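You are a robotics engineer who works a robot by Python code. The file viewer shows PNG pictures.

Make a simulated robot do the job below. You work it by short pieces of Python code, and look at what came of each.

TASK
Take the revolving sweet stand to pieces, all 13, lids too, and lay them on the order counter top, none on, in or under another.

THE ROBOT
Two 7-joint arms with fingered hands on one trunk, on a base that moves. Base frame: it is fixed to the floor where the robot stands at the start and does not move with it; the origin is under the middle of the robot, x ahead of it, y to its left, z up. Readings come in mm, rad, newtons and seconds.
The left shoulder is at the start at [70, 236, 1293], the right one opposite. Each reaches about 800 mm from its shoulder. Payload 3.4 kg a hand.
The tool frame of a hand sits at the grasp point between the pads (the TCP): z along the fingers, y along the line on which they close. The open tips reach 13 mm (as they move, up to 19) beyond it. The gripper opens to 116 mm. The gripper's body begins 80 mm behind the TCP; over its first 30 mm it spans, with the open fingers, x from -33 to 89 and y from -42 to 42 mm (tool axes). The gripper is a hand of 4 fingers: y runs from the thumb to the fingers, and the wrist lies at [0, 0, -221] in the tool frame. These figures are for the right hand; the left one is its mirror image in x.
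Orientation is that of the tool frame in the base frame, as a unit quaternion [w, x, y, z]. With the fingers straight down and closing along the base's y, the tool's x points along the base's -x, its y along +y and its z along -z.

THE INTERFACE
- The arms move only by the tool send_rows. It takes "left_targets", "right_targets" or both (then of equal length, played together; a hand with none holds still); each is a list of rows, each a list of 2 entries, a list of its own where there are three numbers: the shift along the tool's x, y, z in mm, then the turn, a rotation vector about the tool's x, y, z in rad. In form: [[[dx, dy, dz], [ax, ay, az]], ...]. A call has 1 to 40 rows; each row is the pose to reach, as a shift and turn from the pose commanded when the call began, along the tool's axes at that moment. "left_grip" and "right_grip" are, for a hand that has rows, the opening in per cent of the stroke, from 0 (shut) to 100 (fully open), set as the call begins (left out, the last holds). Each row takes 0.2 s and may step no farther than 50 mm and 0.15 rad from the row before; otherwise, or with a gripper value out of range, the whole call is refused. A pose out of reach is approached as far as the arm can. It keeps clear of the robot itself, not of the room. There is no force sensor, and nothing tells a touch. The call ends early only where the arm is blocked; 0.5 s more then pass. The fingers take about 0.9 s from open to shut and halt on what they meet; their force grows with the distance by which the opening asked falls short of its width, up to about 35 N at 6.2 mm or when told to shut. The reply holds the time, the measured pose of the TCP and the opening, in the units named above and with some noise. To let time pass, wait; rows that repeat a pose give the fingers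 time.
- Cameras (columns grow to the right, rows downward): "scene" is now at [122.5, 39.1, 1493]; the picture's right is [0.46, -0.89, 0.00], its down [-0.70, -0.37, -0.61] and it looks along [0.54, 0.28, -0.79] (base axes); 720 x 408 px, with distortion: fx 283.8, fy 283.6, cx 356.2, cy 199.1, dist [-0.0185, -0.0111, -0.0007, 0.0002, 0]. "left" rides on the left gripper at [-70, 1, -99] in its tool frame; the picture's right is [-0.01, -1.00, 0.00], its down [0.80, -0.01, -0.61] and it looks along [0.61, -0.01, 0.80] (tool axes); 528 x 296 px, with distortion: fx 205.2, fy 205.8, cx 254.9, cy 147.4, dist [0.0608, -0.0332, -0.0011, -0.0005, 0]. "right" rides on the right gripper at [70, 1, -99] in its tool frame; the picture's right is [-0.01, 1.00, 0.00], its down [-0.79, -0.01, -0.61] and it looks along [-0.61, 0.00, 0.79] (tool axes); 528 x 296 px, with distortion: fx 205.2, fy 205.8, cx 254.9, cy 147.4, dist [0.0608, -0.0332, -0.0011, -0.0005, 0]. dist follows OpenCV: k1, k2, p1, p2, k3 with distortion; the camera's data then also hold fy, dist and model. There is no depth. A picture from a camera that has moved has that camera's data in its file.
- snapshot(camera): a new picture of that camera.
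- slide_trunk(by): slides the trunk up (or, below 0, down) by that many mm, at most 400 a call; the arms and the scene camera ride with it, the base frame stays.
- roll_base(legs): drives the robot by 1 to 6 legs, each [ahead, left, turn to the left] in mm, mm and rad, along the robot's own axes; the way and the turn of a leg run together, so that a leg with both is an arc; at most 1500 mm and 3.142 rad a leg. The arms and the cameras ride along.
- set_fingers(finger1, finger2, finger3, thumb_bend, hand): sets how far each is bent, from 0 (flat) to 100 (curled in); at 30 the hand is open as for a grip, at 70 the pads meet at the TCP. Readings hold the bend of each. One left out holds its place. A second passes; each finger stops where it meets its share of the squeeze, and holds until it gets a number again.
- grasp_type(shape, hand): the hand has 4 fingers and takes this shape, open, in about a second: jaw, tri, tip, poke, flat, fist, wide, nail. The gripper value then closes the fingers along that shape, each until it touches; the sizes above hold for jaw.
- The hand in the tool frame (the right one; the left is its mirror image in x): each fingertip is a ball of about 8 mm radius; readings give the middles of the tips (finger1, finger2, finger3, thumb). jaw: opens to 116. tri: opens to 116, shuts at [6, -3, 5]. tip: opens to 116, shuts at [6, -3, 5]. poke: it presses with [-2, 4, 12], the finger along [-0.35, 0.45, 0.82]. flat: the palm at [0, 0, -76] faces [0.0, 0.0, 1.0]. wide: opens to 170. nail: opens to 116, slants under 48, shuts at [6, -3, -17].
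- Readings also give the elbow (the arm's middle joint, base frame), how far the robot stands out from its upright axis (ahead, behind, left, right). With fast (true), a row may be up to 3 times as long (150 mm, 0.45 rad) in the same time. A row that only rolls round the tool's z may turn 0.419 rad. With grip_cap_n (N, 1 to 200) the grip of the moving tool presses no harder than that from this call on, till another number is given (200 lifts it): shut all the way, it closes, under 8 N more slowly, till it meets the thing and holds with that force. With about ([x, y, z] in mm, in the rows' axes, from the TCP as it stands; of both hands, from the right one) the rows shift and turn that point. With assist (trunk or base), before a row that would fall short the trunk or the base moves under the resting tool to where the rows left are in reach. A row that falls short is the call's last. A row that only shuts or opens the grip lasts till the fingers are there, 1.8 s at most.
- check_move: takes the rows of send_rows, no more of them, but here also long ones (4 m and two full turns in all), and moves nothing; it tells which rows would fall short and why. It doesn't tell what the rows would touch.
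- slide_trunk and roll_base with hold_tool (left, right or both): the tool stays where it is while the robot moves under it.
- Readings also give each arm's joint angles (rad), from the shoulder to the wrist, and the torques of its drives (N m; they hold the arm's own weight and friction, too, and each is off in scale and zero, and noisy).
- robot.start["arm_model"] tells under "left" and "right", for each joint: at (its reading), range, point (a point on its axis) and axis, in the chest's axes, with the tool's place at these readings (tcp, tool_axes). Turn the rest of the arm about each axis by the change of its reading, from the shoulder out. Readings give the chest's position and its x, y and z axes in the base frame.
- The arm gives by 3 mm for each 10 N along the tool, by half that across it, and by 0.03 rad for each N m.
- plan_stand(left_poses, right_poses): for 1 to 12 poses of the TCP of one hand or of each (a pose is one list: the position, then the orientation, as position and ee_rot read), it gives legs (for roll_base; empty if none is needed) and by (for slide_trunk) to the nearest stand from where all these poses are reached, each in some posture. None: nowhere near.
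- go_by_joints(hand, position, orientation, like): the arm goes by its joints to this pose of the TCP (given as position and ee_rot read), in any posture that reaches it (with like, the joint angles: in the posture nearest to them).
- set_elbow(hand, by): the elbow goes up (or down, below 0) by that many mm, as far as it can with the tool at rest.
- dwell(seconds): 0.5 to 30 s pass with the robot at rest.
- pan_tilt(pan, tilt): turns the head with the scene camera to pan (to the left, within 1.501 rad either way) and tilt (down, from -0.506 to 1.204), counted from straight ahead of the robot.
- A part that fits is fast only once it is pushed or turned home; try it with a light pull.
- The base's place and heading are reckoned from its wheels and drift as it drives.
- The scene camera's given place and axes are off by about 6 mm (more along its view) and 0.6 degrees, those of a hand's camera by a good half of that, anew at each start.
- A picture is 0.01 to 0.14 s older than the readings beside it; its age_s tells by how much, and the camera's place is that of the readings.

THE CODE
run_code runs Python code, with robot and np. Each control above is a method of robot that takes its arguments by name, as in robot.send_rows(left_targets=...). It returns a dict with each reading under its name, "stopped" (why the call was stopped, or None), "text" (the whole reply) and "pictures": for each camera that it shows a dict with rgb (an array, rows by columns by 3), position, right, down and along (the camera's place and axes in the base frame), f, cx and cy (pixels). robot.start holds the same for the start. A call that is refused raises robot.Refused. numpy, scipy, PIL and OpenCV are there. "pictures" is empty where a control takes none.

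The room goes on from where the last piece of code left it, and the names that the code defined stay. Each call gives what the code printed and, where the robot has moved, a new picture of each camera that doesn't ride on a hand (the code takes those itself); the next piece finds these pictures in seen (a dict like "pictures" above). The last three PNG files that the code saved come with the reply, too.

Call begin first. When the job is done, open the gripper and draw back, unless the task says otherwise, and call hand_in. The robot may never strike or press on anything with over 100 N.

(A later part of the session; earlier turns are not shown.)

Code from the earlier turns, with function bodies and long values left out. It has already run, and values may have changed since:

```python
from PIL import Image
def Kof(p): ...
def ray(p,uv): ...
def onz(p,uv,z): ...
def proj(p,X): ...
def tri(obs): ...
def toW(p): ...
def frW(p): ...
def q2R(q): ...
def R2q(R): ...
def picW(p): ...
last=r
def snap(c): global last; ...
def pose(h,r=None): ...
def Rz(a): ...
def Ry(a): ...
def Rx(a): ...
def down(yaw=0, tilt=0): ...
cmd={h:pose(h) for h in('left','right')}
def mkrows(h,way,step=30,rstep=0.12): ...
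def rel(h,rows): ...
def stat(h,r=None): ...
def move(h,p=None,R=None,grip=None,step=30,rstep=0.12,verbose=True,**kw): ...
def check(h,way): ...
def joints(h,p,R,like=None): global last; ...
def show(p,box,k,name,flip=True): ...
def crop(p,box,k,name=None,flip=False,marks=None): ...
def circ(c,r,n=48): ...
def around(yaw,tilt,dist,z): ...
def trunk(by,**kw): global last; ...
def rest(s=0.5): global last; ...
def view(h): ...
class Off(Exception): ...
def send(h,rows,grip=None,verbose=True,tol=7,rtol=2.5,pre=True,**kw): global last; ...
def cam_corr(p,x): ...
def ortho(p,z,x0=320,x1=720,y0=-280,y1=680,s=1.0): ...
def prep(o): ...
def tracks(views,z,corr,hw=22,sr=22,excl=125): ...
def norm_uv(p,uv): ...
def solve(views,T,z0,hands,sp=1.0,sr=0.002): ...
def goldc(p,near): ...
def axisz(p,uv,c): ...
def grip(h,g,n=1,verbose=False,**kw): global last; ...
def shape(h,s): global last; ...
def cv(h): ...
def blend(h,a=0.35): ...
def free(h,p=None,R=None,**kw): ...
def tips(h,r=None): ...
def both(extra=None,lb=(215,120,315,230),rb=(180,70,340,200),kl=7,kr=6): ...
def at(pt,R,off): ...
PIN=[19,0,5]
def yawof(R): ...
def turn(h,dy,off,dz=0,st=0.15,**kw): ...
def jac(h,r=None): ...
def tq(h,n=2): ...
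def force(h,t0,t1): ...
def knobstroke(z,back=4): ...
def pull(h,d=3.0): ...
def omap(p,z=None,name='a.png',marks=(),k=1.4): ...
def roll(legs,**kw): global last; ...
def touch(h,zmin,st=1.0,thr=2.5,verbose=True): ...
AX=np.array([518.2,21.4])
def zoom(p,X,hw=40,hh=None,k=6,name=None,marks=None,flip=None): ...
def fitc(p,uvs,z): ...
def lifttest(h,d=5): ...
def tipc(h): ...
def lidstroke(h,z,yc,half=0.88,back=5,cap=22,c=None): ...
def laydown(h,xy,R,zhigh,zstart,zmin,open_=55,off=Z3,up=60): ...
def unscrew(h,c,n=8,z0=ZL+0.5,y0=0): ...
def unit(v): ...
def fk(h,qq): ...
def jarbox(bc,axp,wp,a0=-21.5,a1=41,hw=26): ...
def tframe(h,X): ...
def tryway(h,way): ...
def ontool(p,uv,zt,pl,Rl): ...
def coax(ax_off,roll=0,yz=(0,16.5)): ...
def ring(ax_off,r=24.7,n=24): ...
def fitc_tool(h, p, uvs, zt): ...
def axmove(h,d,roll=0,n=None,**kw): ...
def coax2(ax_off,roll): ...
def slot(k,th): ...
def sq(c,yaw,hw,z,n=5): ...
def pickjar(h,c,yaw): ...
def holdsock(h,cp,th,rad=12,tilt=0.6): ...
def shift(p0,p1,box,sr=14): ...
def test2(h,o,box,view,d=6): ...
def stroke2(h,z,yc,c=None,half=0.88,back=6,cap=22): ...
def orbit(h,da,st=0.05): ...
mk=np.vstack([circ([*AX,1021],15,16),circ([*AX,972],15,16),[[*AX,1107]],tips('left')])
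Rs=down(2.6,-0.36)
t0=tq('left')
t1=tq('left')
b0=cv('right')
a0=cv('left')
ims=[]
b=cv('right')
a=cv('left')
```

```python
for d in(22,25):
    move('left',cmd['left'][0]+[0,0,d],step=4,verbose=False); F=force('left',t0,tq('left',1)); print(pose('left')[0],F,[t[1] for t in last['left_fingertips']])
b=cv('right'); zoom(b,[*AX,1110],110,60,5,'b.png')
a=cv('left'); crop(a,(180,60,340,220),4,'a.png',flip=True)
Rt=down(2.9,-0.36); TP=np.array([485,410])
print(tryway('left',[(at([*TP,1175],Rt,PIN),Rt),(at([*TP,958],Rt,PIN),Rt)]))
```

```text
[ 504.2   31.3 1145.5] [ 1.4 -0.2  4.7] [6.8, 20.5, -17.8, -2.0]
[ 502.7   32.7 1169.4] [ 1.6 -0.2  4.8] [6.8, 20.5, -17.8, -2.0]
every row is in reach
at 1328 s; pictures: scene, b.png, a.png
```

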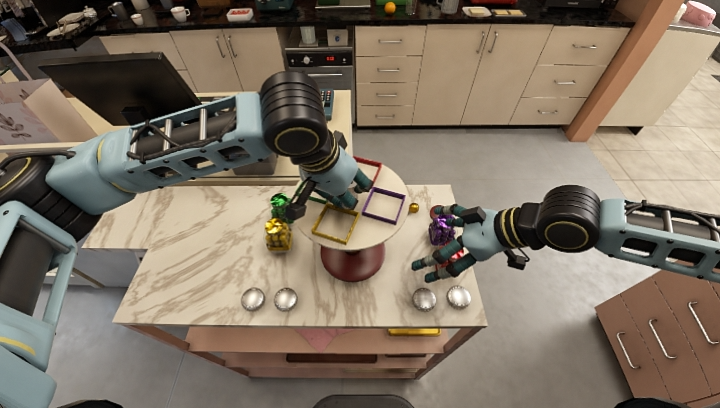

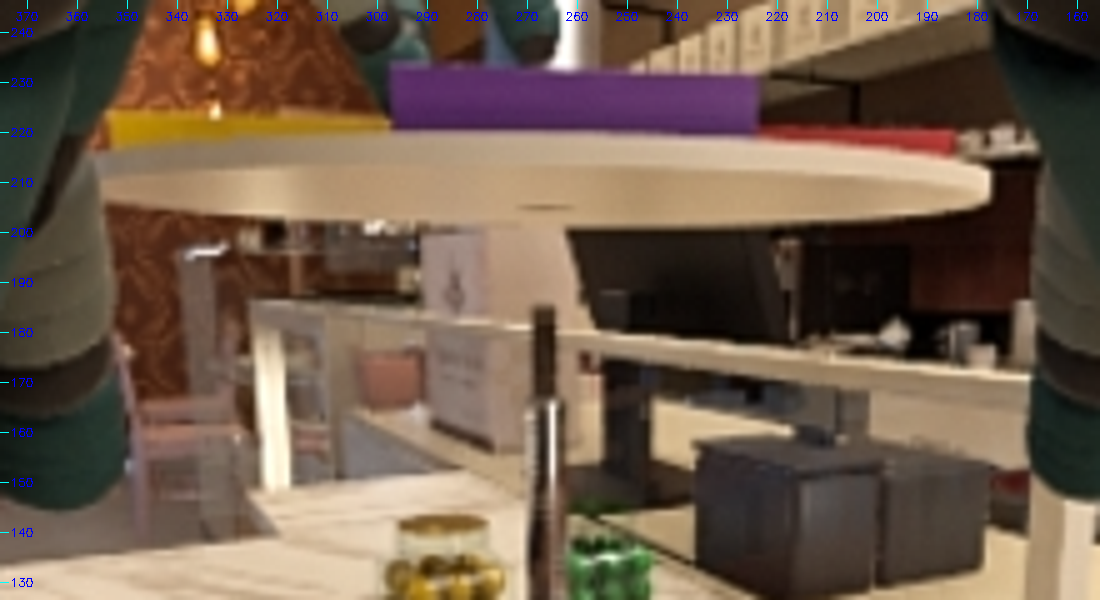

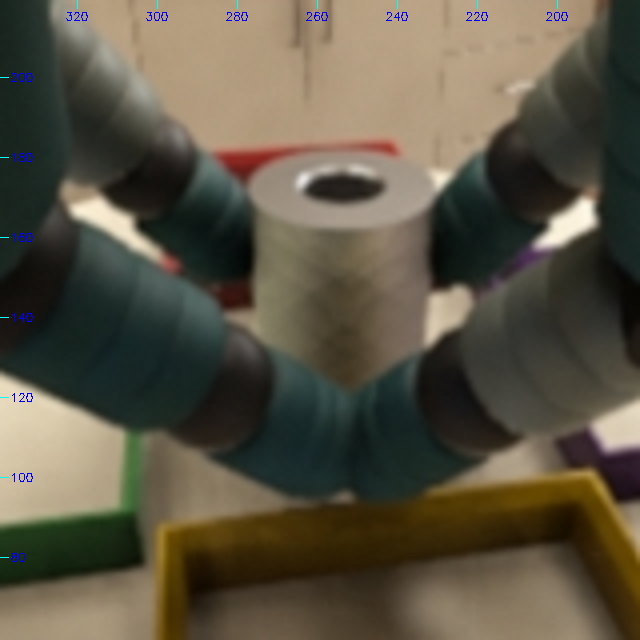

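```python
move('left',cmd['left'][0]+[-2,20,0],step=5,verbose=False)
move('left',at([490,385,1172],Rt,PIN),Rt,step=14)
move('left',at([*TP,1160],Rt,PIN),Rt,step=7); blend('left')
print([t[1] for t in last['left_fingertips']])
free('left',at([*TP,1040],Rt,PIN),Rt,step=12)
free('left',at([*TP,990],Rt,PIN),Rt,step=8)
rest(); a=cv('left'); crop(a,(0,0,528,296),2,'a.png',flip=True)
omap(cv('scene'),z=953,name='b.png',marks=[(*TP,112)],k=1.2)
```

```text
left p [ 473.   390.6 1170.4] err [1.9 1.  0.4] roterr(deg) [ 0.   0.2 -0. ] open 6.2 bend [71.0, 62.0, 63.0, 71.0] stop None
left p [ 467.5  418.  1155.9] err [ 1.5  3.3 -2.1] roterr(deg) [-0.   0.1  0.1] open 6.2 bend [71.0, 62.0, 63.0, 71.0] stop None
[6.8, 20.5, -17.8, -2.0]
left p [ 466.4  414.2 1035.2] err [ 0.4 -0.5 -2.8] roterr(deg) [-0.   0.2  0.1] open 6.2 bend [71.0, 62.0, 63.0, 71.0] stop None
left p [467.8 416.4 989.6] err [1.8 1.7 1.6] roterr(deg) [-0.   0.2  0.1] open 6.2 bend [71.0, 62.0, 63.0, 71.0] stop None
at 1345 s; pictures: scene, a.png, b.png
```

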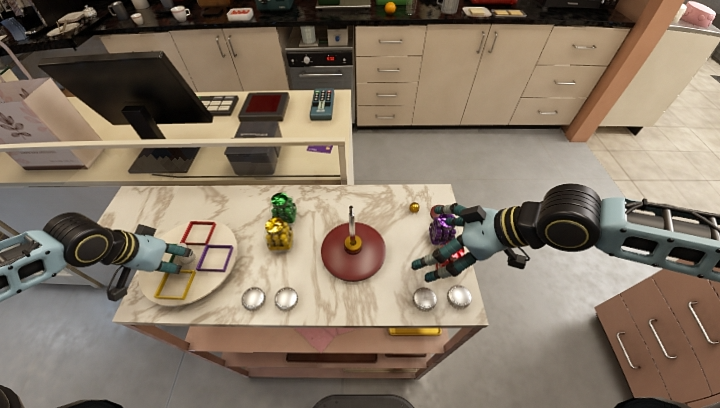

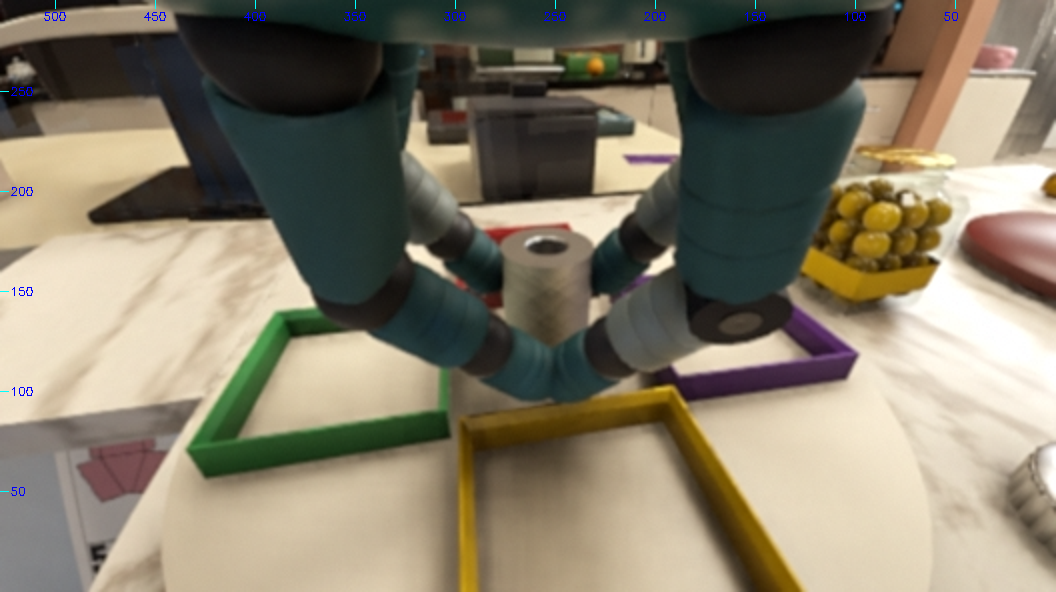

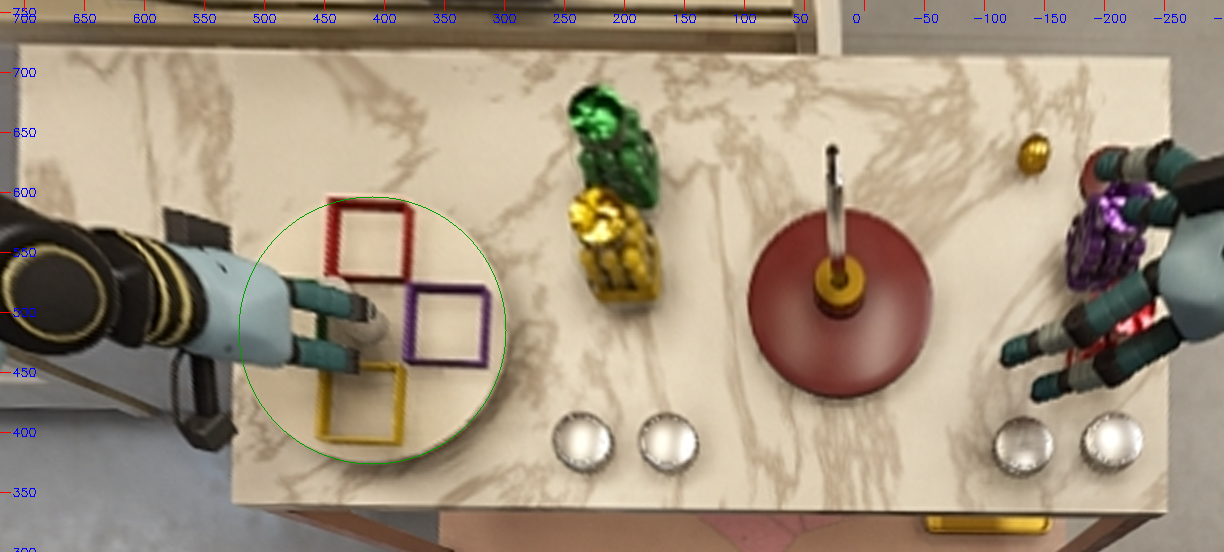

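```python
free('left',at([*TP,971],Rt,PIN),Rt,step=4)
ok=touch('left',954,thr=4.0)
assert ok
grip('left',0,grip_cap_n=3); rest(); grip('left',45); rest()
a0=cv('left')
free('left',cmd['left'][0]+[0,0,60],step=8)
free('left',cmd['left'][0]+[0,0,110])
rest(); a=cv('left')
Image.fromarray(np.hstack([crop(x,(130,0,400,220),2,flip=True) for x in(a0,a)])).save('a.png')
b=cv('right'); zoom(b,[*AX,955],45,35,10,'b.png',marks=np.vstack([circ([*AX,966],18.5,24),circ([*AX,954],18.5,24)]));
```

```text
left p [466.7 415.  967.2] err [ 0.6  0.3 -1.8] roterr(deg) [-0.1 -0.1  0.1] open 6.2 bend [71.0, 62.0, 63.0, 71.0] stop None
[(967.4, 966.3, 0.2), (966.4, 964.7, 0.1), (965.4, 964.5, -0.0), (964.4, 964.4, 0.2), (963.4, 963.4, 0.2), (962.4, 962.4, 0.1), (961.4, 960.4, -0.0), (960.4, 960.0, 0.0), (959.4, 959.9, 0.6), (958.4, 958.8, -1.0), (957.4, 958.3, -4.8)]
left p [ 464.5  413.  1018.3] err [-1.7 -1.7  0.9] roterr(deg) [ 0.1 -0.2 -0. ] open 52.3 bend [52.0, 52.0, 52.0, 52.0] stop None
left p [ 464.5  411.3 1128.9] err [-1.1 -2.8  1.2] roterr(deg) [ 0.  -0.1  0.1] open 52.3 bend [52.0, 52.0, 52.0, 52.0] stop None
at 1370 s; pictures: scene, a.png, b.png
```

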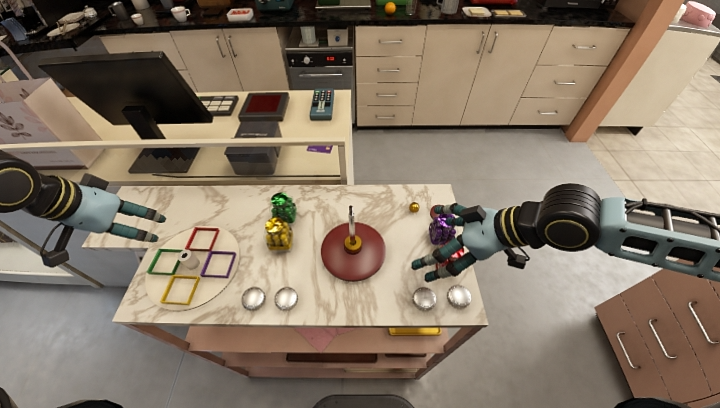

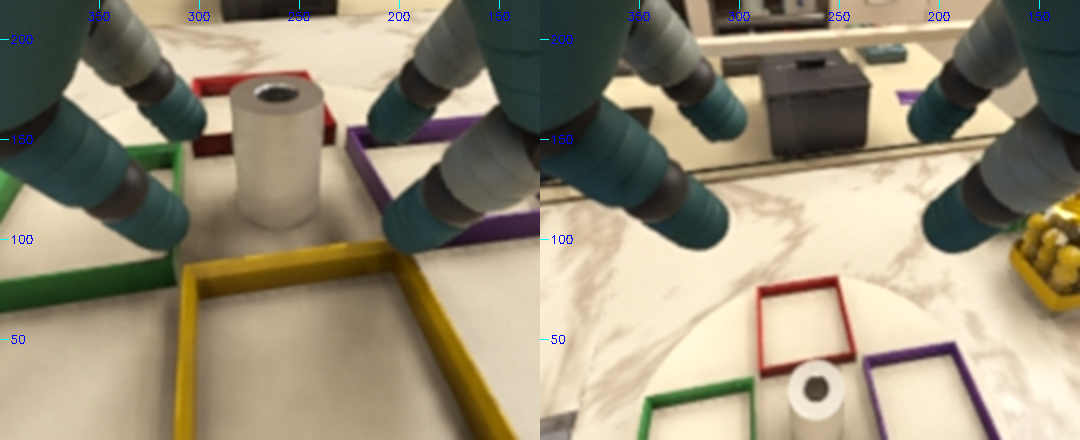

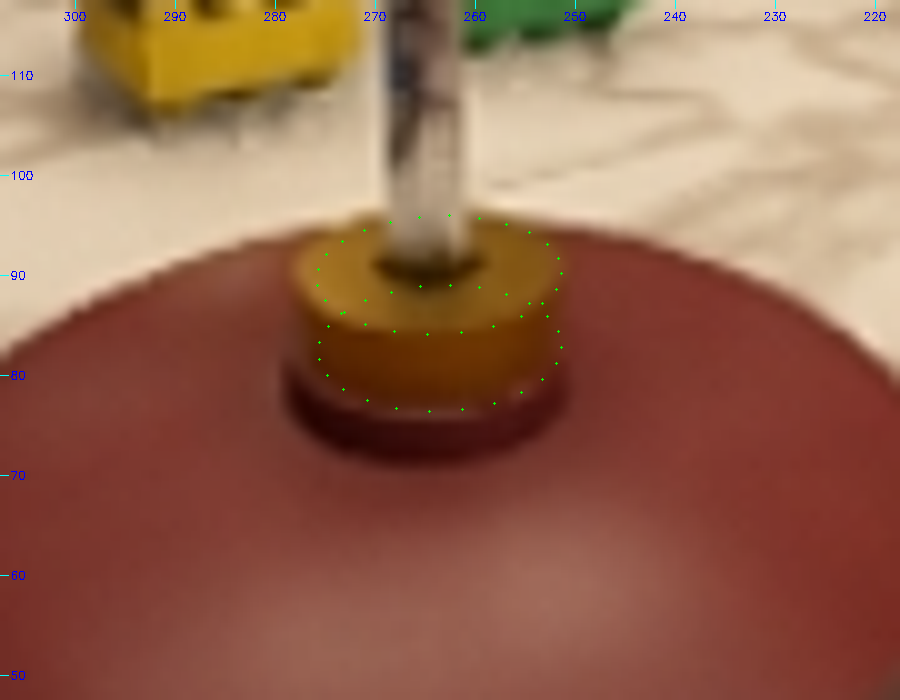

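```python
free('left',[450,215,1090],down(1.95,-0.7),grip=100)
free('right',[420,-110,1130],down(0.8,0.55))
def fingers(h,**kw):
    global last
    last=robot.set_fingers(hand=h,**kw); print(kw,last[h+'_bend'],last[h+'_fingertips'],last['stopped'])
for v in(0,15,85,100):
    fingers('right',finger1=v,thumb_bend=v,finger2=48,finger3=48)
    if v in(0,100): zoom(cv('left'),cmd['right'][0]+[0,0,30],70,60,6,'a.png' if v==0 else 'b.png')
```

```text
left p [ 448.7  216.7 1089.4] err [-1.3  1.7 -0.6] roterr(deg) [ 0.1 -0.1 -0.2] open 115.2 bend [30.0, 30.0, 30.0, 31.0] stop None
Traceback (most recent call last):
  File "code98", line 3, in <module>
    free('right',[420,-110,1130],down(0.8,0.55))
    ~~~~^^^^^^^^^^^^^^^^^^^^^^^^^^^^^^^^^^^^^^^^
  File "code22", line 15, in free
    move(h,p,R,**kw); blend(h)
    ~~~~^^^^^^^^^^^^
  File "code7", line 63, in move
    return send(h,mkrows(h,[(p,R)],step,rstep),grip,verbose,**kw)
  File "code15", line 12, in send
    if 'every row is in reach' not in c['text']: raise Off(c['text'])
                                                 ^^^^^^^^^^^^^^^^^^^^
Off: right hand would fall short: row 3 (row 3: joint 4 at its end (1 is at the shoulder); short by 11.0 mm and 0.052 rad; the last pose is in reach with the trunk moved by 50.0 mm; with assist the robot looks for a place from which the rows are in reach)
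right fingertips at the last pose, as now bent (base frame): [[354.0, 238.0, 1116.0], [374.0, 264.0, 1135.0], [479.0, 184.0, 1136.0], [460.0, 159.0, 1116.0]]
at 1372 s; pictures: scene
```

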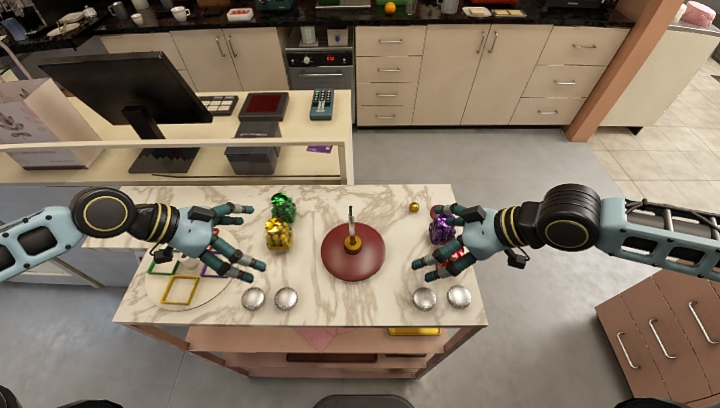

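```python
free('right',[480,-100,1130],down(0.8,0.55))
def fingers(h,**kw):
    global last
    last=robot.set_fingers(hand=h,**kw); print(kw,last[h+'_bend'],last[h+'_fingertips'],last['stopped'])
for v in(0,15,85,100):
    fingers('right',finger1=v,thumb_bend=v,finger2=48,finger3=48)
    if v in(0,100): zoom(cv('left'),cmd['right'][0]+[0,0,30],70,60,6,'a.png' if v==0 else 'b.png')
```

```text
right p [ 479.9  -98.4 1129. ] err [-0.1  1.6 -1. ] roterr(deg) [-0.1  0.1 -0.3] open 115.9 bend [30.0, 30.0, 30.0, 30.0] stop None
{'finger1': 0, 'thumb_bend': 0, 'finger2': 48, 'finger3': 48} [8.0, 35.0, 35.0, 0.0] [[18.5, 86.8, -5.8], [-18.4, 57.7, 6.1], [-18.6, -58.8, 6.2], [18.0, -92.4, -10.9]] None
{'finger1': 15, 'thumb_bend': 15, 'finger2': 48, 'finger3': 48} [15.0, 42.0, 42.0, 20.0] [[18.7, 79.8, -1.7], [-18.9, 48.6, 6.0], [-18.8, -49.0, 6.0], [18.2, -79.9, -1.9]] None
{'finger1': 85, 'thumb_bend': 85, 'finger2': 48, 'finger3': 48} [35.0, 46.0, 46.0, 34.0] [[19.8, 56.8, 7.9], [-19.4, 41.7, 4.6], [-18.1, -42.6, 5.6], [17.5, -38.0, 9.0]] None
{'finger1': 100, 'thumb_bend': 100, 'finger2': 48, 'finger3': 48} [49.0, 47.0, 48.0, 75.0] [[19.2, 35.2, 11.4], [-18.7, 40.5, 4.6], [-19.2, -40.7, 4.9], [17.3, -1.9, 0.4]] None
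at 1380 s; pictures: scene, a.png, b.png
```

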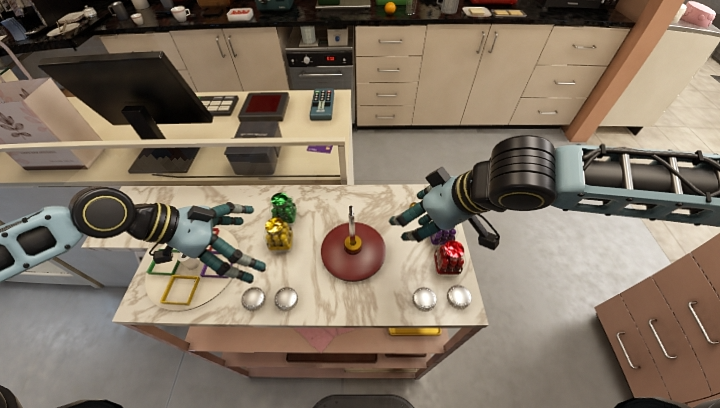

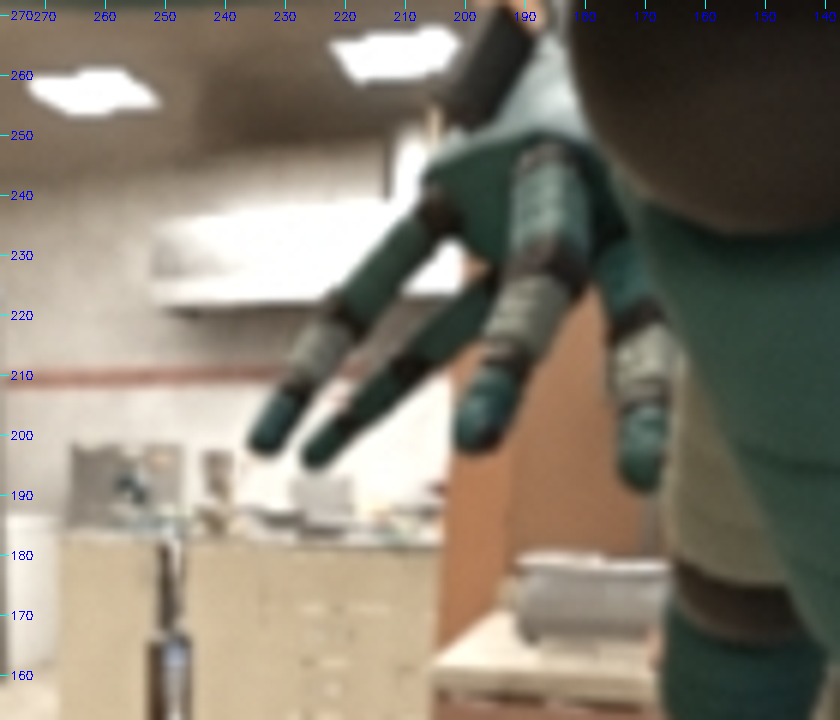

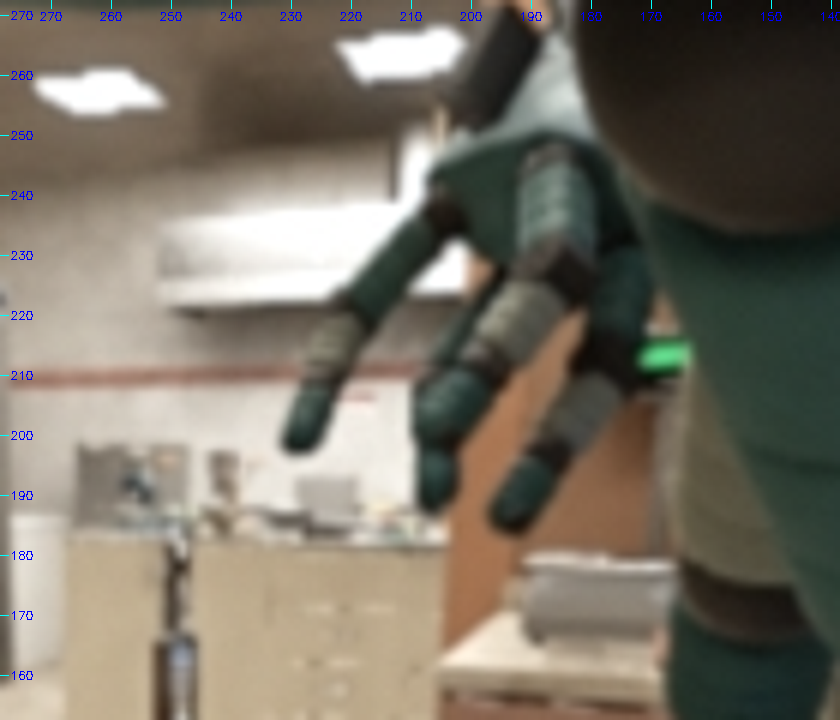

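```python
for i in range(3):
    rest(2); print(last['right_bend'],last['right_fingertips'])
zoom(cv('left'),cmd['right'][0]+[0,0,30],70,60,6,'a.png')
grip('right',60,grip_cap_n=16,verbose=True)
fingers('right',finger1=0,thumb_bend=0)
for i in range(3):
    rest(2); print(last['right_bend'],last['right_fingertips'])
zoom(cv('left'),cmd['right'][0]+[0,0,30],70,60,6,'b.png');
```

```text
[57.0, 47.0, 48.0, 93.0] [[19.6, 25.8, 10.3], [-18.7, 40.5, 4.6], [-19.2, -40.7, 4.9], [17.6, 20.0, -14.9]]
[56.0, 47.0, 48.0, 97.0] [[19.6, 25.8, 10.3], [-18.7, 40.5, 4.6], [-19.2, -40.7, 4.9], [18.0, 20.7, -18.8]]
[56.0, 47.0, 48.0, 97.0] [[19.6, 25.8, 10.3], [-18.7, 40.5, 4.6], [-19.2, -40.7, 4.9], [18.0, 20.7, -18.8]]
60 68.2 [46.0, 46.0, 46.0, 47.0] [[18.9, 42.3, 5.0], [-19.1, 41.4, 3.5], [-19.1, -43.0, 4.4], [17.5, -41.5, 3.9]]
{'finger1': 0, 'thumb_bend': 0} [26.0, 46.0, 46.0, 10.0] [[19.0, 70.1, -1.5], [-19.1, 41.4, 3.5], [-19.1, -43.0, 4.4], [18.2, -86.5, -7.1]] None
[1.0, 46.0, 46.0, 0.0] [[19.0, 91.5, -11.3], [-19.1, 41.4, 3.5], [-19.1, -43.0, 4.4], [18.1, -92.4, -11.1]]
[0.0, 46.0, 46.0, 0.0] [[18.8, 92.1, -11.5], [-19.1, 41.4, 3.5], [-19.1, -43.0, 4.4], [18.1, -92.4, -11.1]]
[0.0, 46.0, 46.0, 0.0] [[18.8, 92.1, -11.5], [-19.1, 41.4, 3.5], [-19.1, -43.0, 4.4], [18.1, -92.4, -11.1]]
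at 1394 s; pictures: scene, a.png, b.png
```

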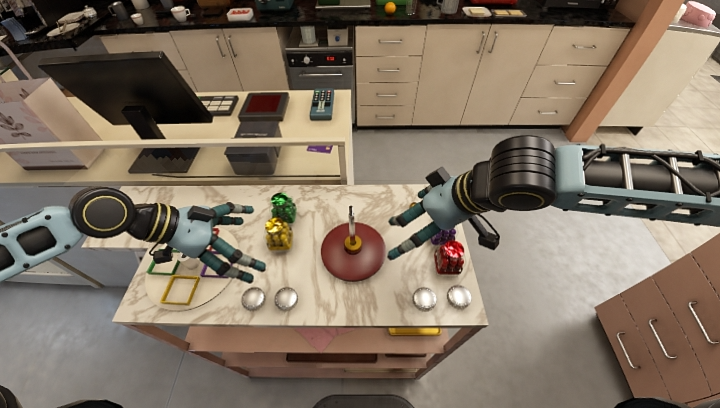

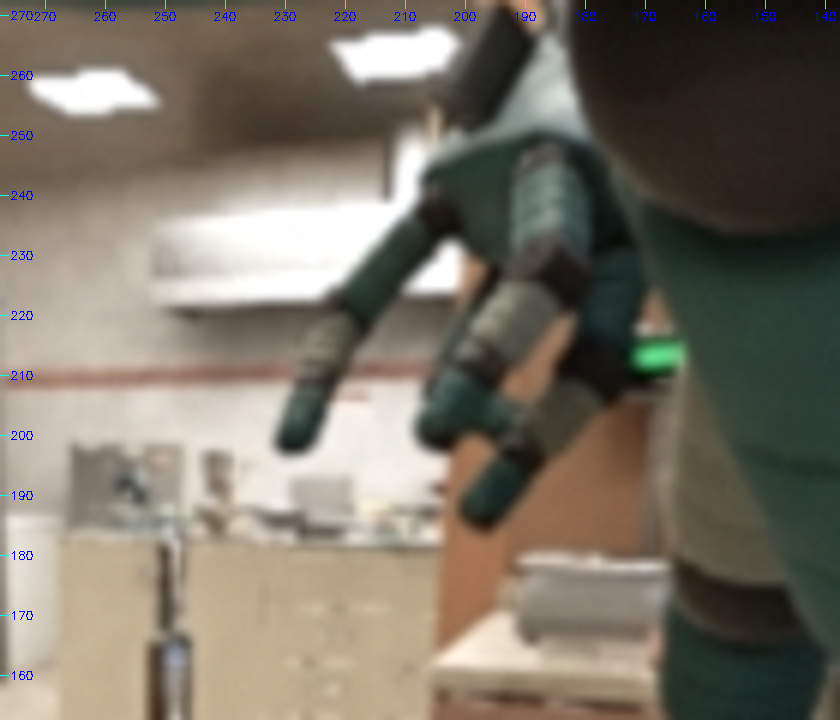

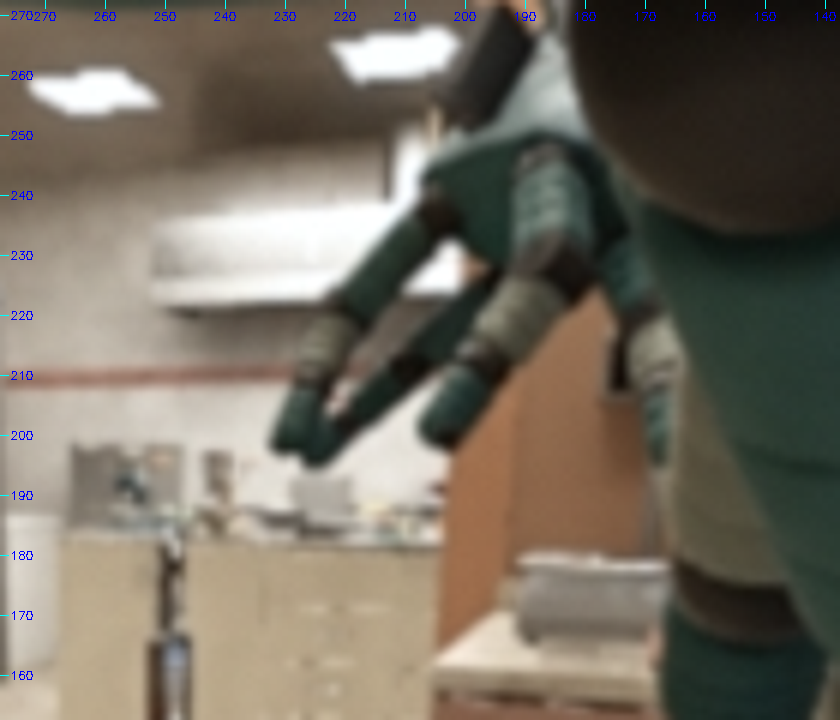

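```python
PU=[-19,0,4.2]; Rr=down(0.8,0.5)
print(tryway('right',[(at([*AX,1140],Rr,PU),Rr),(at([*AX,961],Rr,PU),Rr),(at([*AX,1140],Rr,PU),Rr),(at([420,-45,1140],down(0,0.45),PU),down(0,0.45)),(at([405,-45,930],down(0,0.4),PU),down(0,0.4))]))
free('right',at([*AX,1140],Rr,PU),Rr)
free('right',at([*AX,1060],Rr,PU),Rr,step=12)
t0=tq('right')
for z in(1030,1005,985):
    move('right',at([*AX,z],Rr,PU),Rr,step=6,verbose=False); F=force('right',t0,tq('right',1)); print(z,F,tframe('right',[*AX,z]),last['right_bend'])
    if np.linalg.norm(F)>4: raise Off('load')
b=cv('right'); a=cv('left')
zoom(b,[*AX,975],70,60,7,'b.png',marks=np.vstack([circ([*AX,966],20,24),tips('right')])); zoom(a,[*AX,1040],75,85,5,'a.png',marks=tips('right'));
```

```text
every row is in reach
right p [ 506.8    7.9 1134.9] err [ 1.6 -0.1  0.3] roterr(deg) [ 0.  -0.3  0.3] open 169.3 bend [0.0, 46.0, 46.0, 0.0] stop None
right p [ 504.9    8.3 1054. ] err [-0.3  0.3 -0.6] roterr(deg) [-0.1 -0.1  0.1] open 169.3 bend [0.0, 46.0, 46.0, 0.0] stop None
1030 [-0.8 -0.6  1.2] [-17.4   0.3   4.7] [0.0, 46.0, 46.0, 0.0]
1005 [-1.1 -0.6  0.9] [-19.4   0.2   5.1] [0.0, 46.0, 46.0, 0.0]
985 [-1.4 -1.   1.7] [-18.8   0.6   4.8] [0.0, 46.0, 46.0, 0.0]
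at 1404 s; pictures: scene, b.png, a.png
```

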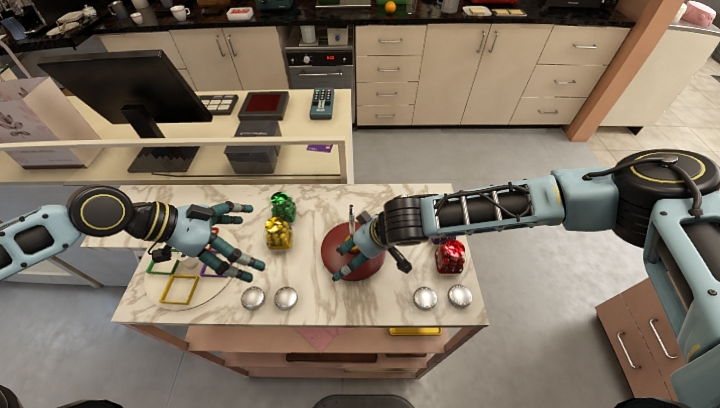

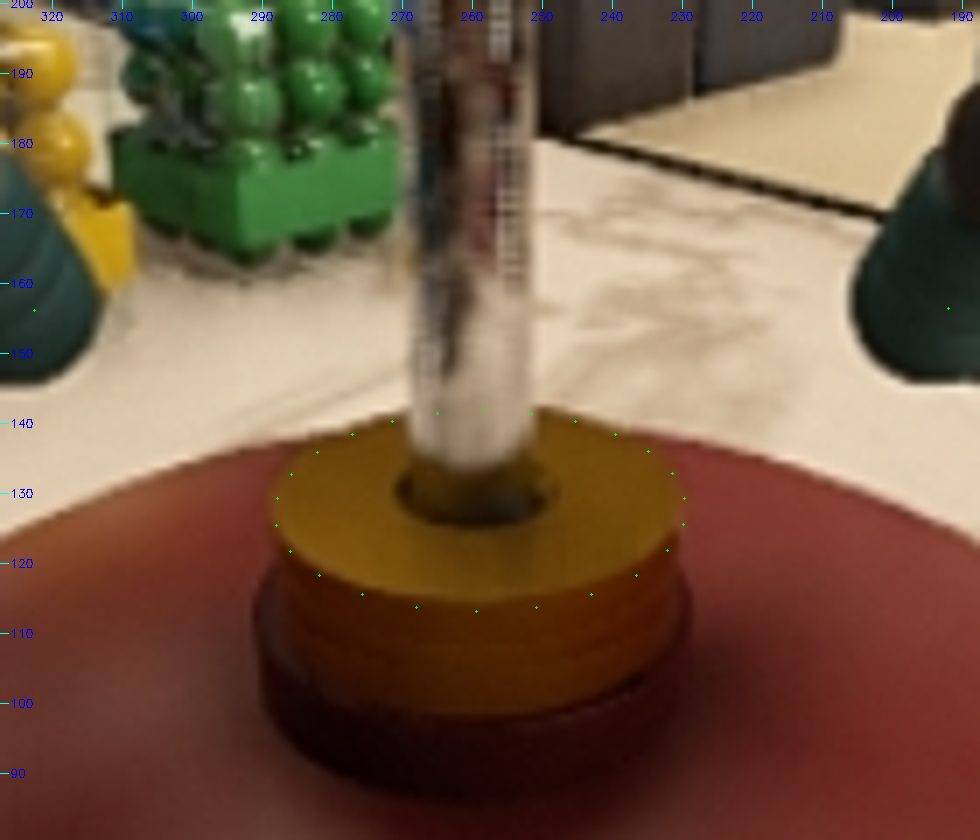

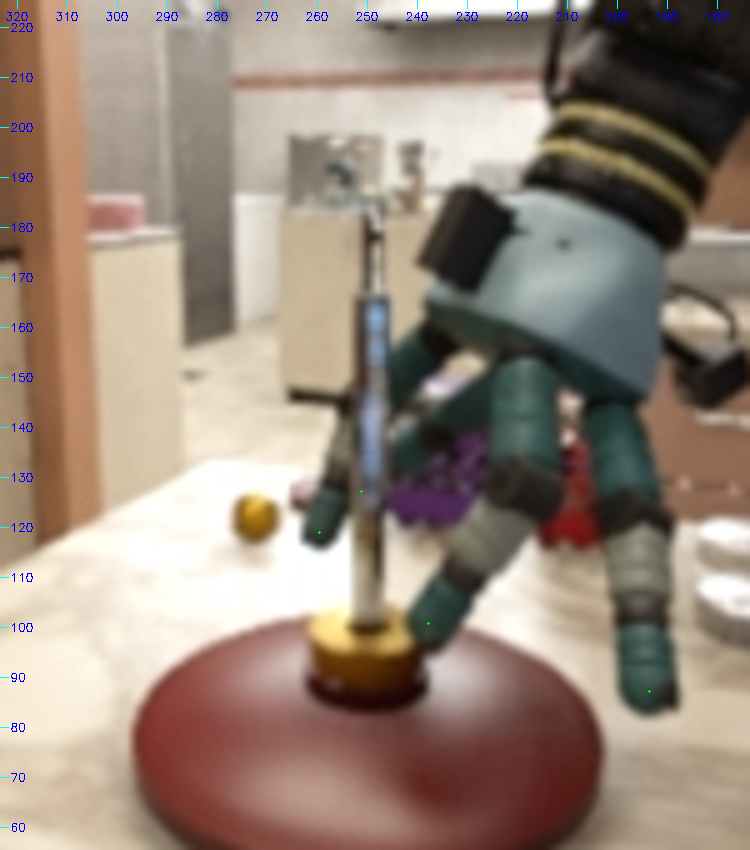

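```python
fingers('right',finger2=50,finger3=50); rest(2)
t0=tq('right')
for z in(974,966,962):
    move('right',at([*AX,z],Rr,PU),Rr,step=4,verbose=False); F=force('right',t0,tq('right',1)); print(z,F,tframe('right',[*AX,z]))
    if np.linalg.norm(F)>4: raise Off('load')
t0=tq('right')
fingers('right',finger2=70,finger3=70)
for i in range(3): rest(1); print(last['right_bend'],last['right_fingertips'])
print(force('right',t0,tq('right')))
b0=cv('right')
for d in(3,5):
    move('right',cmd['right'][0]+[0,0,d],step=1.5,verbose=False); print(force('right',t0,tq('right')),pose('right')[0],last['right_fingertips'][1:3])
b=cv('right'); a=cv('left')
Image.fromarray(np.hstack([crop(x,(195,90,325,210),5,flip=True) for x in(b0,b)])).save('b.png'); zoom(a,[*AX,1020],75,85,5,'a.png');
```

```text
{'finger2': 50, 'finger3': 50} [0.0, 50.0, 50.0, 0.0] [[18.8, 92.1, -11.5], [-18.9, 38.2, 4.3], [-18.7, -37.4, 5.3], [18.1, -92.4, -11.1]] None
974 [ 0.5  0.9 -1.7] [-18.9   0.6   4.7]
966 [ 0.3  0.4 -1. ] [-18.9  -0.9   4.6]
962 [ 0.4  0.1 -0.5] [-18.9  -0.    5.2]
{'finger2': 70, 'finger3': 70} [0.0, 57.0, 57.0, 0.0] [[18.8, 92.1, -11.5], [-19.1, 25.8, 7.0], [-19.0, -26.1, 8.6], [18.1, -92.4, -11.1]] None
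[0.0, 57.0, 57.0, 0.0] [[18.8, 92.1, -11.5], [-19.1, 25.8, 7.0], [-19.0, -26.1, 8.6], [18.1, -92.4, -11.1]]
[0.0, 57.0, 57.0, 0.0] [[18.8, 92.1, -11.5], [-19.1, 25.8, 7.0], [-19.0, -26.1, 8.6], [18.1, -92.4, -11.1]]
[0.0, 57.0, 57.0, 0.0] [[18.8, 92.1, -11.5], [-19.1, 25.8, 7.0], [-19.0, -26.1, 8.6], [18.1, -92.4, -11.1]]
[ 0.5  0.8 -1.9]
[ 0.3 -1.   1.7] [506.2   7.7 958.5] [[-19.1, 25.8, 7.0], [-19.5, -25.3, 7.5]]
[-0.8  0.2  0.1] [504.6   7.2 964.9] [[-19.1, 25.8, 7.0], [-19.5, -25.3, 7.5]]
at 1423 s; pictures: scene, b.png, a.png
```

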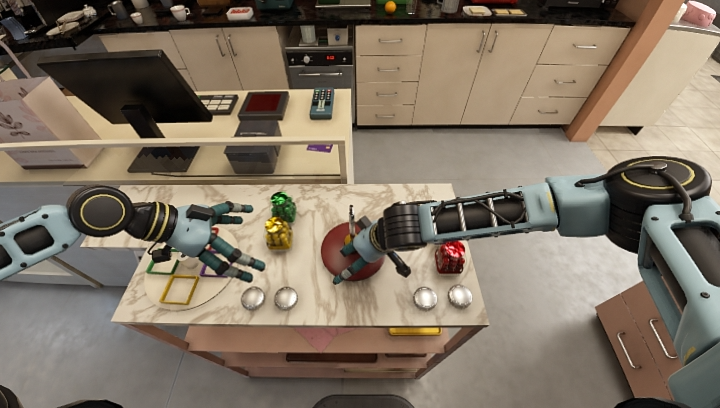

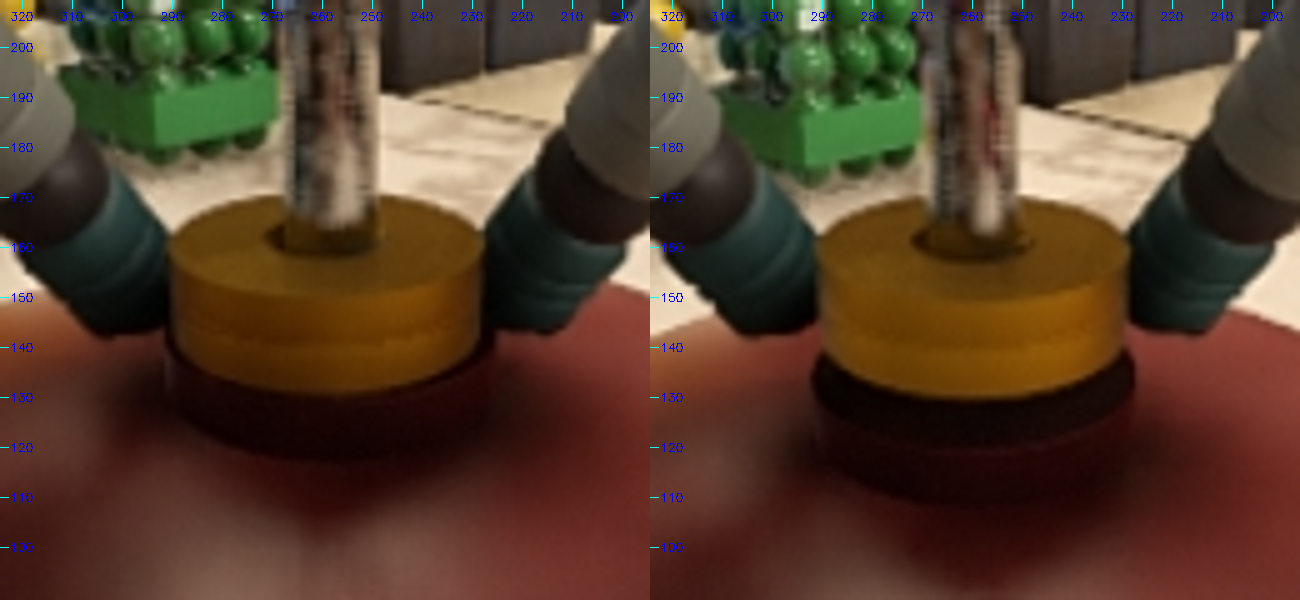

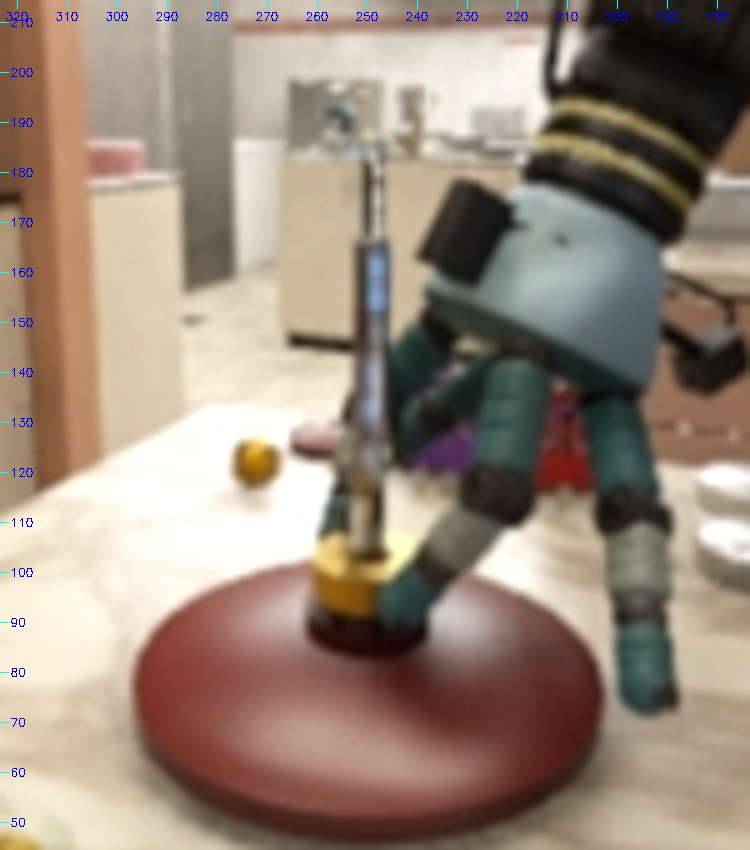

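```python
for d in(20,30,30,30,30,30):
    move('right',cmd['right'][0]+[0,0,d],step=5,verbose=False); F=force('right',t0,tq('right',1)); print(pose('right')[0],F,last['right_fingertips'][1:3])
    if np.linalg.norm(F)>6: raise Off('load')
b=cv('right'); a=cv('left')
crop(b,(195,70,325,210),5,'b.png',flip=True); zoom(a,[*AX,1110],60,60,6,'a.png');
```

```text
[503.5   7.5 985.4] [-0.8  0.3  0.4] [[-19.1, 25.8, 7.0], [-18.8, -26.0, 8.2]]
[ 505.     6.8 1013.4] [ 0.5 -1.4  1.7] [[-19.1, 25.8, 7.0], [-19.2, -25.0, 8.9]]
[ 504.2    6.3 1045.4] [1.2 0.8 0.1] [[-19.1, 25.8, 7.0], [-19.2, -25.0, 8.9]]
[ 504.8    8.  1075.6] [1.5 0.9 0.3] [[-19.1, 25.8, 7.0], [-19.2, -25.0, 8.9]]
[ 502.4    7.2 1105.4] [ 1.6  0.9 -0.3] [[-19.1, 25.8, 7.0], [-19.2, -25.0, 8.9]]
[ 506.     7.9 1133.7] [2.  0.8 0.1] [[-19.1, 25.8, 7.0], [-19.2, -25.0, 8.9]]
at 1436 s; pictures: scene, b.png, a.png
```

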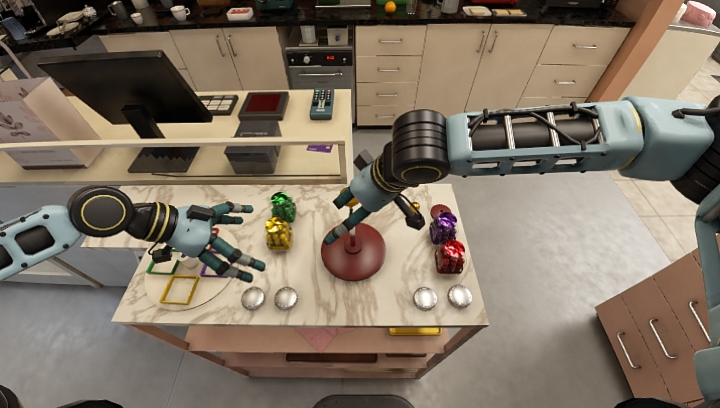

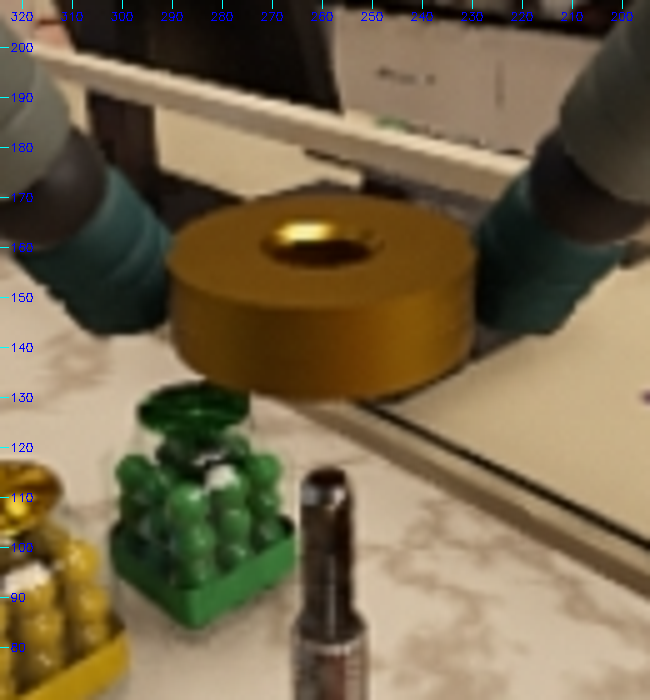

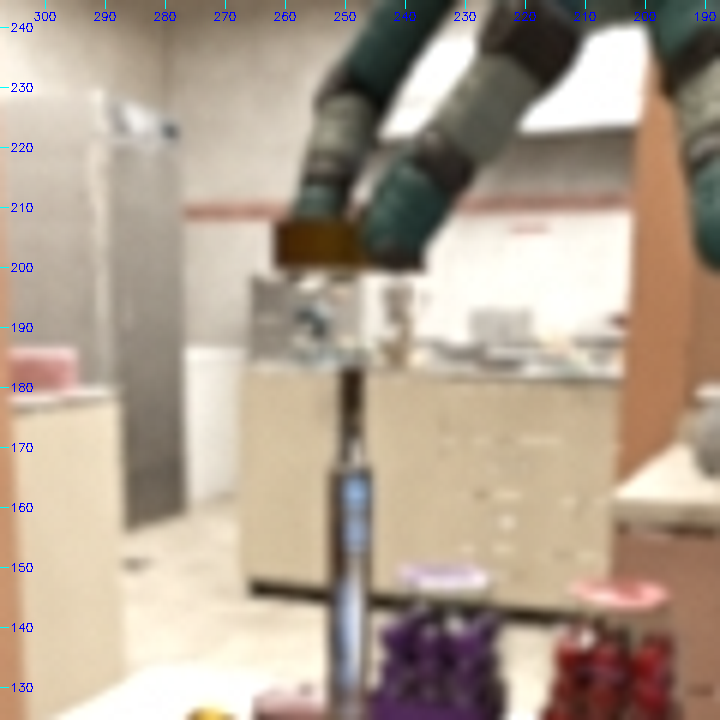

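```python
PU=[-19,0,8]; Rp=down(0,0.475); RP=np.array([394,5])
way=[(at([440,5,1140],down(0.4,0.49),PU),down(0.4,0.49)),(at([*RP,1080],Rp,PU),Rp),(at([*RP,960],Rp,PU),Rp)]
print(tryway('right',way+[(at([*RP,925],Rp,PU),Rp)]))
send('right',mkrows('right',way,step=15,rstep=0.07)); blend('right')
free('right',at([*RP,938],Rp,PU),Rp,step=6)
ok=touch('right',at([*RP,924],Rp,PU)[2])
print(tips('right'))
b=cv('right'); crop(b,(195,90,325,210),5,'b.png',flip=True); a=cv('left'); zoom(a,[*RP,950],60,45,6,'a.png');
```

```text
every row is in reach
right p [372.2   4.7 959.9] err [-1.2 -0.3  1.5] roterr(deg) [0.1 0.1 0.1] open 169.3 bend [0.0, 57.0, 57.0, 0.0] stop None
right p [375.3   5.4 937.1] err [1.9 0.4 0.7] roterr(deg) [0.1 0.1 0.1] open 169.3 bend [0.0, 57.0, 57.0, 0.0] stop None
[(935.7, 935.0, -1.1), (934.7, 933.7, -1.0), (933.7, 932.9, 0.2), (932.7, 933.3, -0.4), (931.7, 931.0, 1.1), (930.7, 929.2, -0.2), (929.7, 928.9, -1.6), (928.7, 928.8, -2.5), (927.7, 928.5, -9.3)]
[[350.8  95.2 929.8]
 [393.2  29.  931. ]
 [394.3 -21.8 929.5]
 [352.1 -89.3 930.4]]
at 1452 s; pictures: scene, b.png, a.png
```

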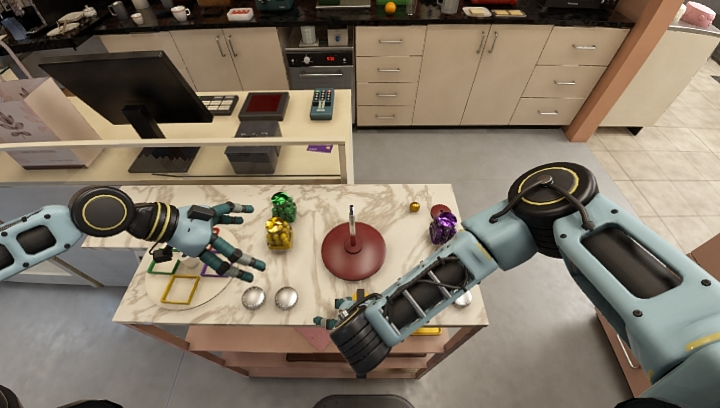

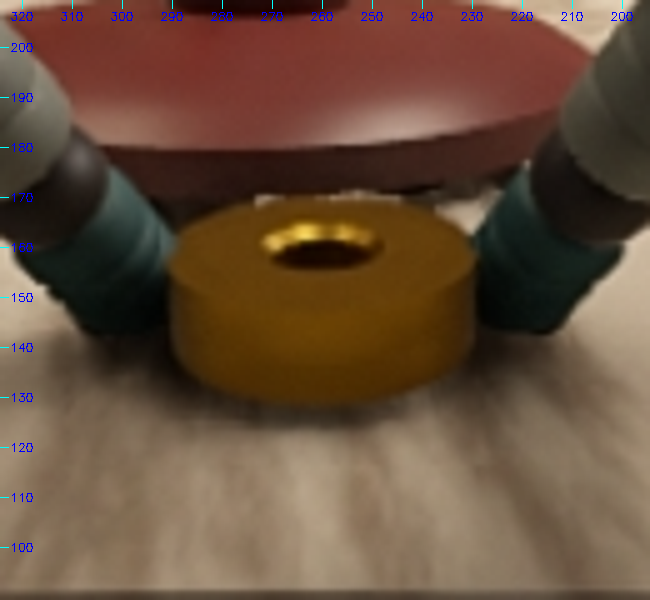

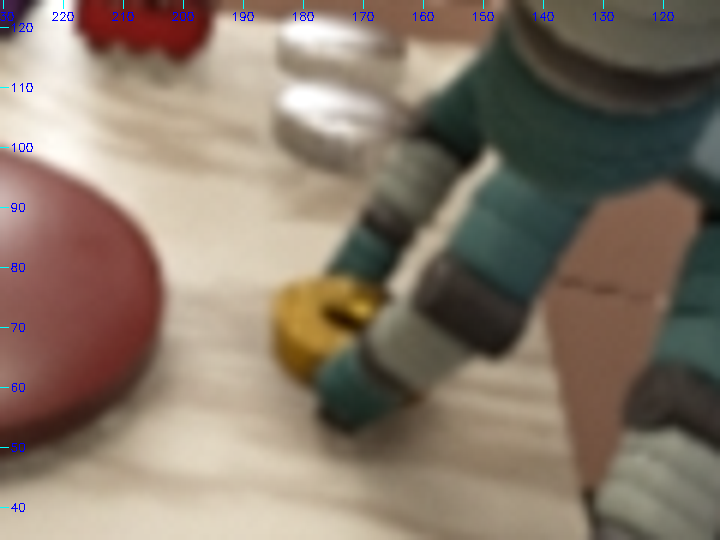

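```python
move('right',cmd['right'][0]+[0,0,2.6],verbose=False)
fingers('right',finger2=48,finger3=48); rest(2); print(last['right_fingertips'])
b0=cv('right')
free('right',cmd['right'][0]+[0,0,50],step=8)
free('right',cmd['right'][0]+[10,0,90])
free('right',[410,-60,1170],down(0.2,0.1),grip=100)
free('left',[450,260,1190],down(2.6,-0.1),grip=100)
free('right',[470,-150,1180],down(0,-0.25))
free('left',[470,290,1220],down(np.pi,0.25))
rest(1); b=cv('right'); a=cv('left')
crop(b,(0,0,528,296),2,'b.png',flip=True); crop(a,(0,0,528,296),2,'a.png',flip=True); crop(b0,(195,90,325,210),4,'c.png',flip=True);
```

```text
{'finger2': 48, 'finger3': 48} [0.0, 48.0, 46.0, 0.0] [[18.8, 92.1, -11.5], [-18.7, 40.4, 4.8], [-19.3, -43.2, 5.9], [18.1, -92.4, -11.1]] None
[[18.8, 92.1, -11.5], [-18.4, 40.1, 4.4], [-18.8, -40.1, 4.3], [18.1, -92.4, -11.1]]
right p [373.3   4.6 978.2] err [-0.8 -0.5 -2.1] roterr(deg) [-0.1  0.1  0. ] open 169.3 bend [0.0, 48.0, 48.0, 0.0] stop None
right p [ 383.7    3.7 1067.8] err [-0.1 -1.2 -1.7] roterr(deg) [-0.2 -0.1  0.1] open 169.3 bend [0.0, 48.0, 48.0, 0.0] stop None
right p [ 409.4  -59.6 1170.3] err [-0.6  0.4  0.3] roterr(deg) [ 0.   0.  -0.1] open 115.7 bend [30.0, 30.0, 30.0, 29.0] stop None
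left p [ 449.9  260.1 1190.5] err [-0.1  0.1  0.5] roterr(deg) [-0.  -0.2  0. ] open 115.2 bend [30.0, 30.0, 30.0, 31.0] stop None
right p [ 469.1 -150.2 1181. ] err [-0.9 -0.2  1. ] roterr(deg) [ 0.3  0.1 -0.1] open 115.7 bend [30.0, 30.0, 30.0, 29.0] stop None
left p [ 470.3  289.5 1220.2] err [ 0.3 -0.5  0.2] roterr(deg) [-0.2  0.3  0.2] open 115.2 bend [30.0, 30.0, 30.0, 31.0] stop None
at 1468 s; pictures: scene, b.png, a.png, c.png
```

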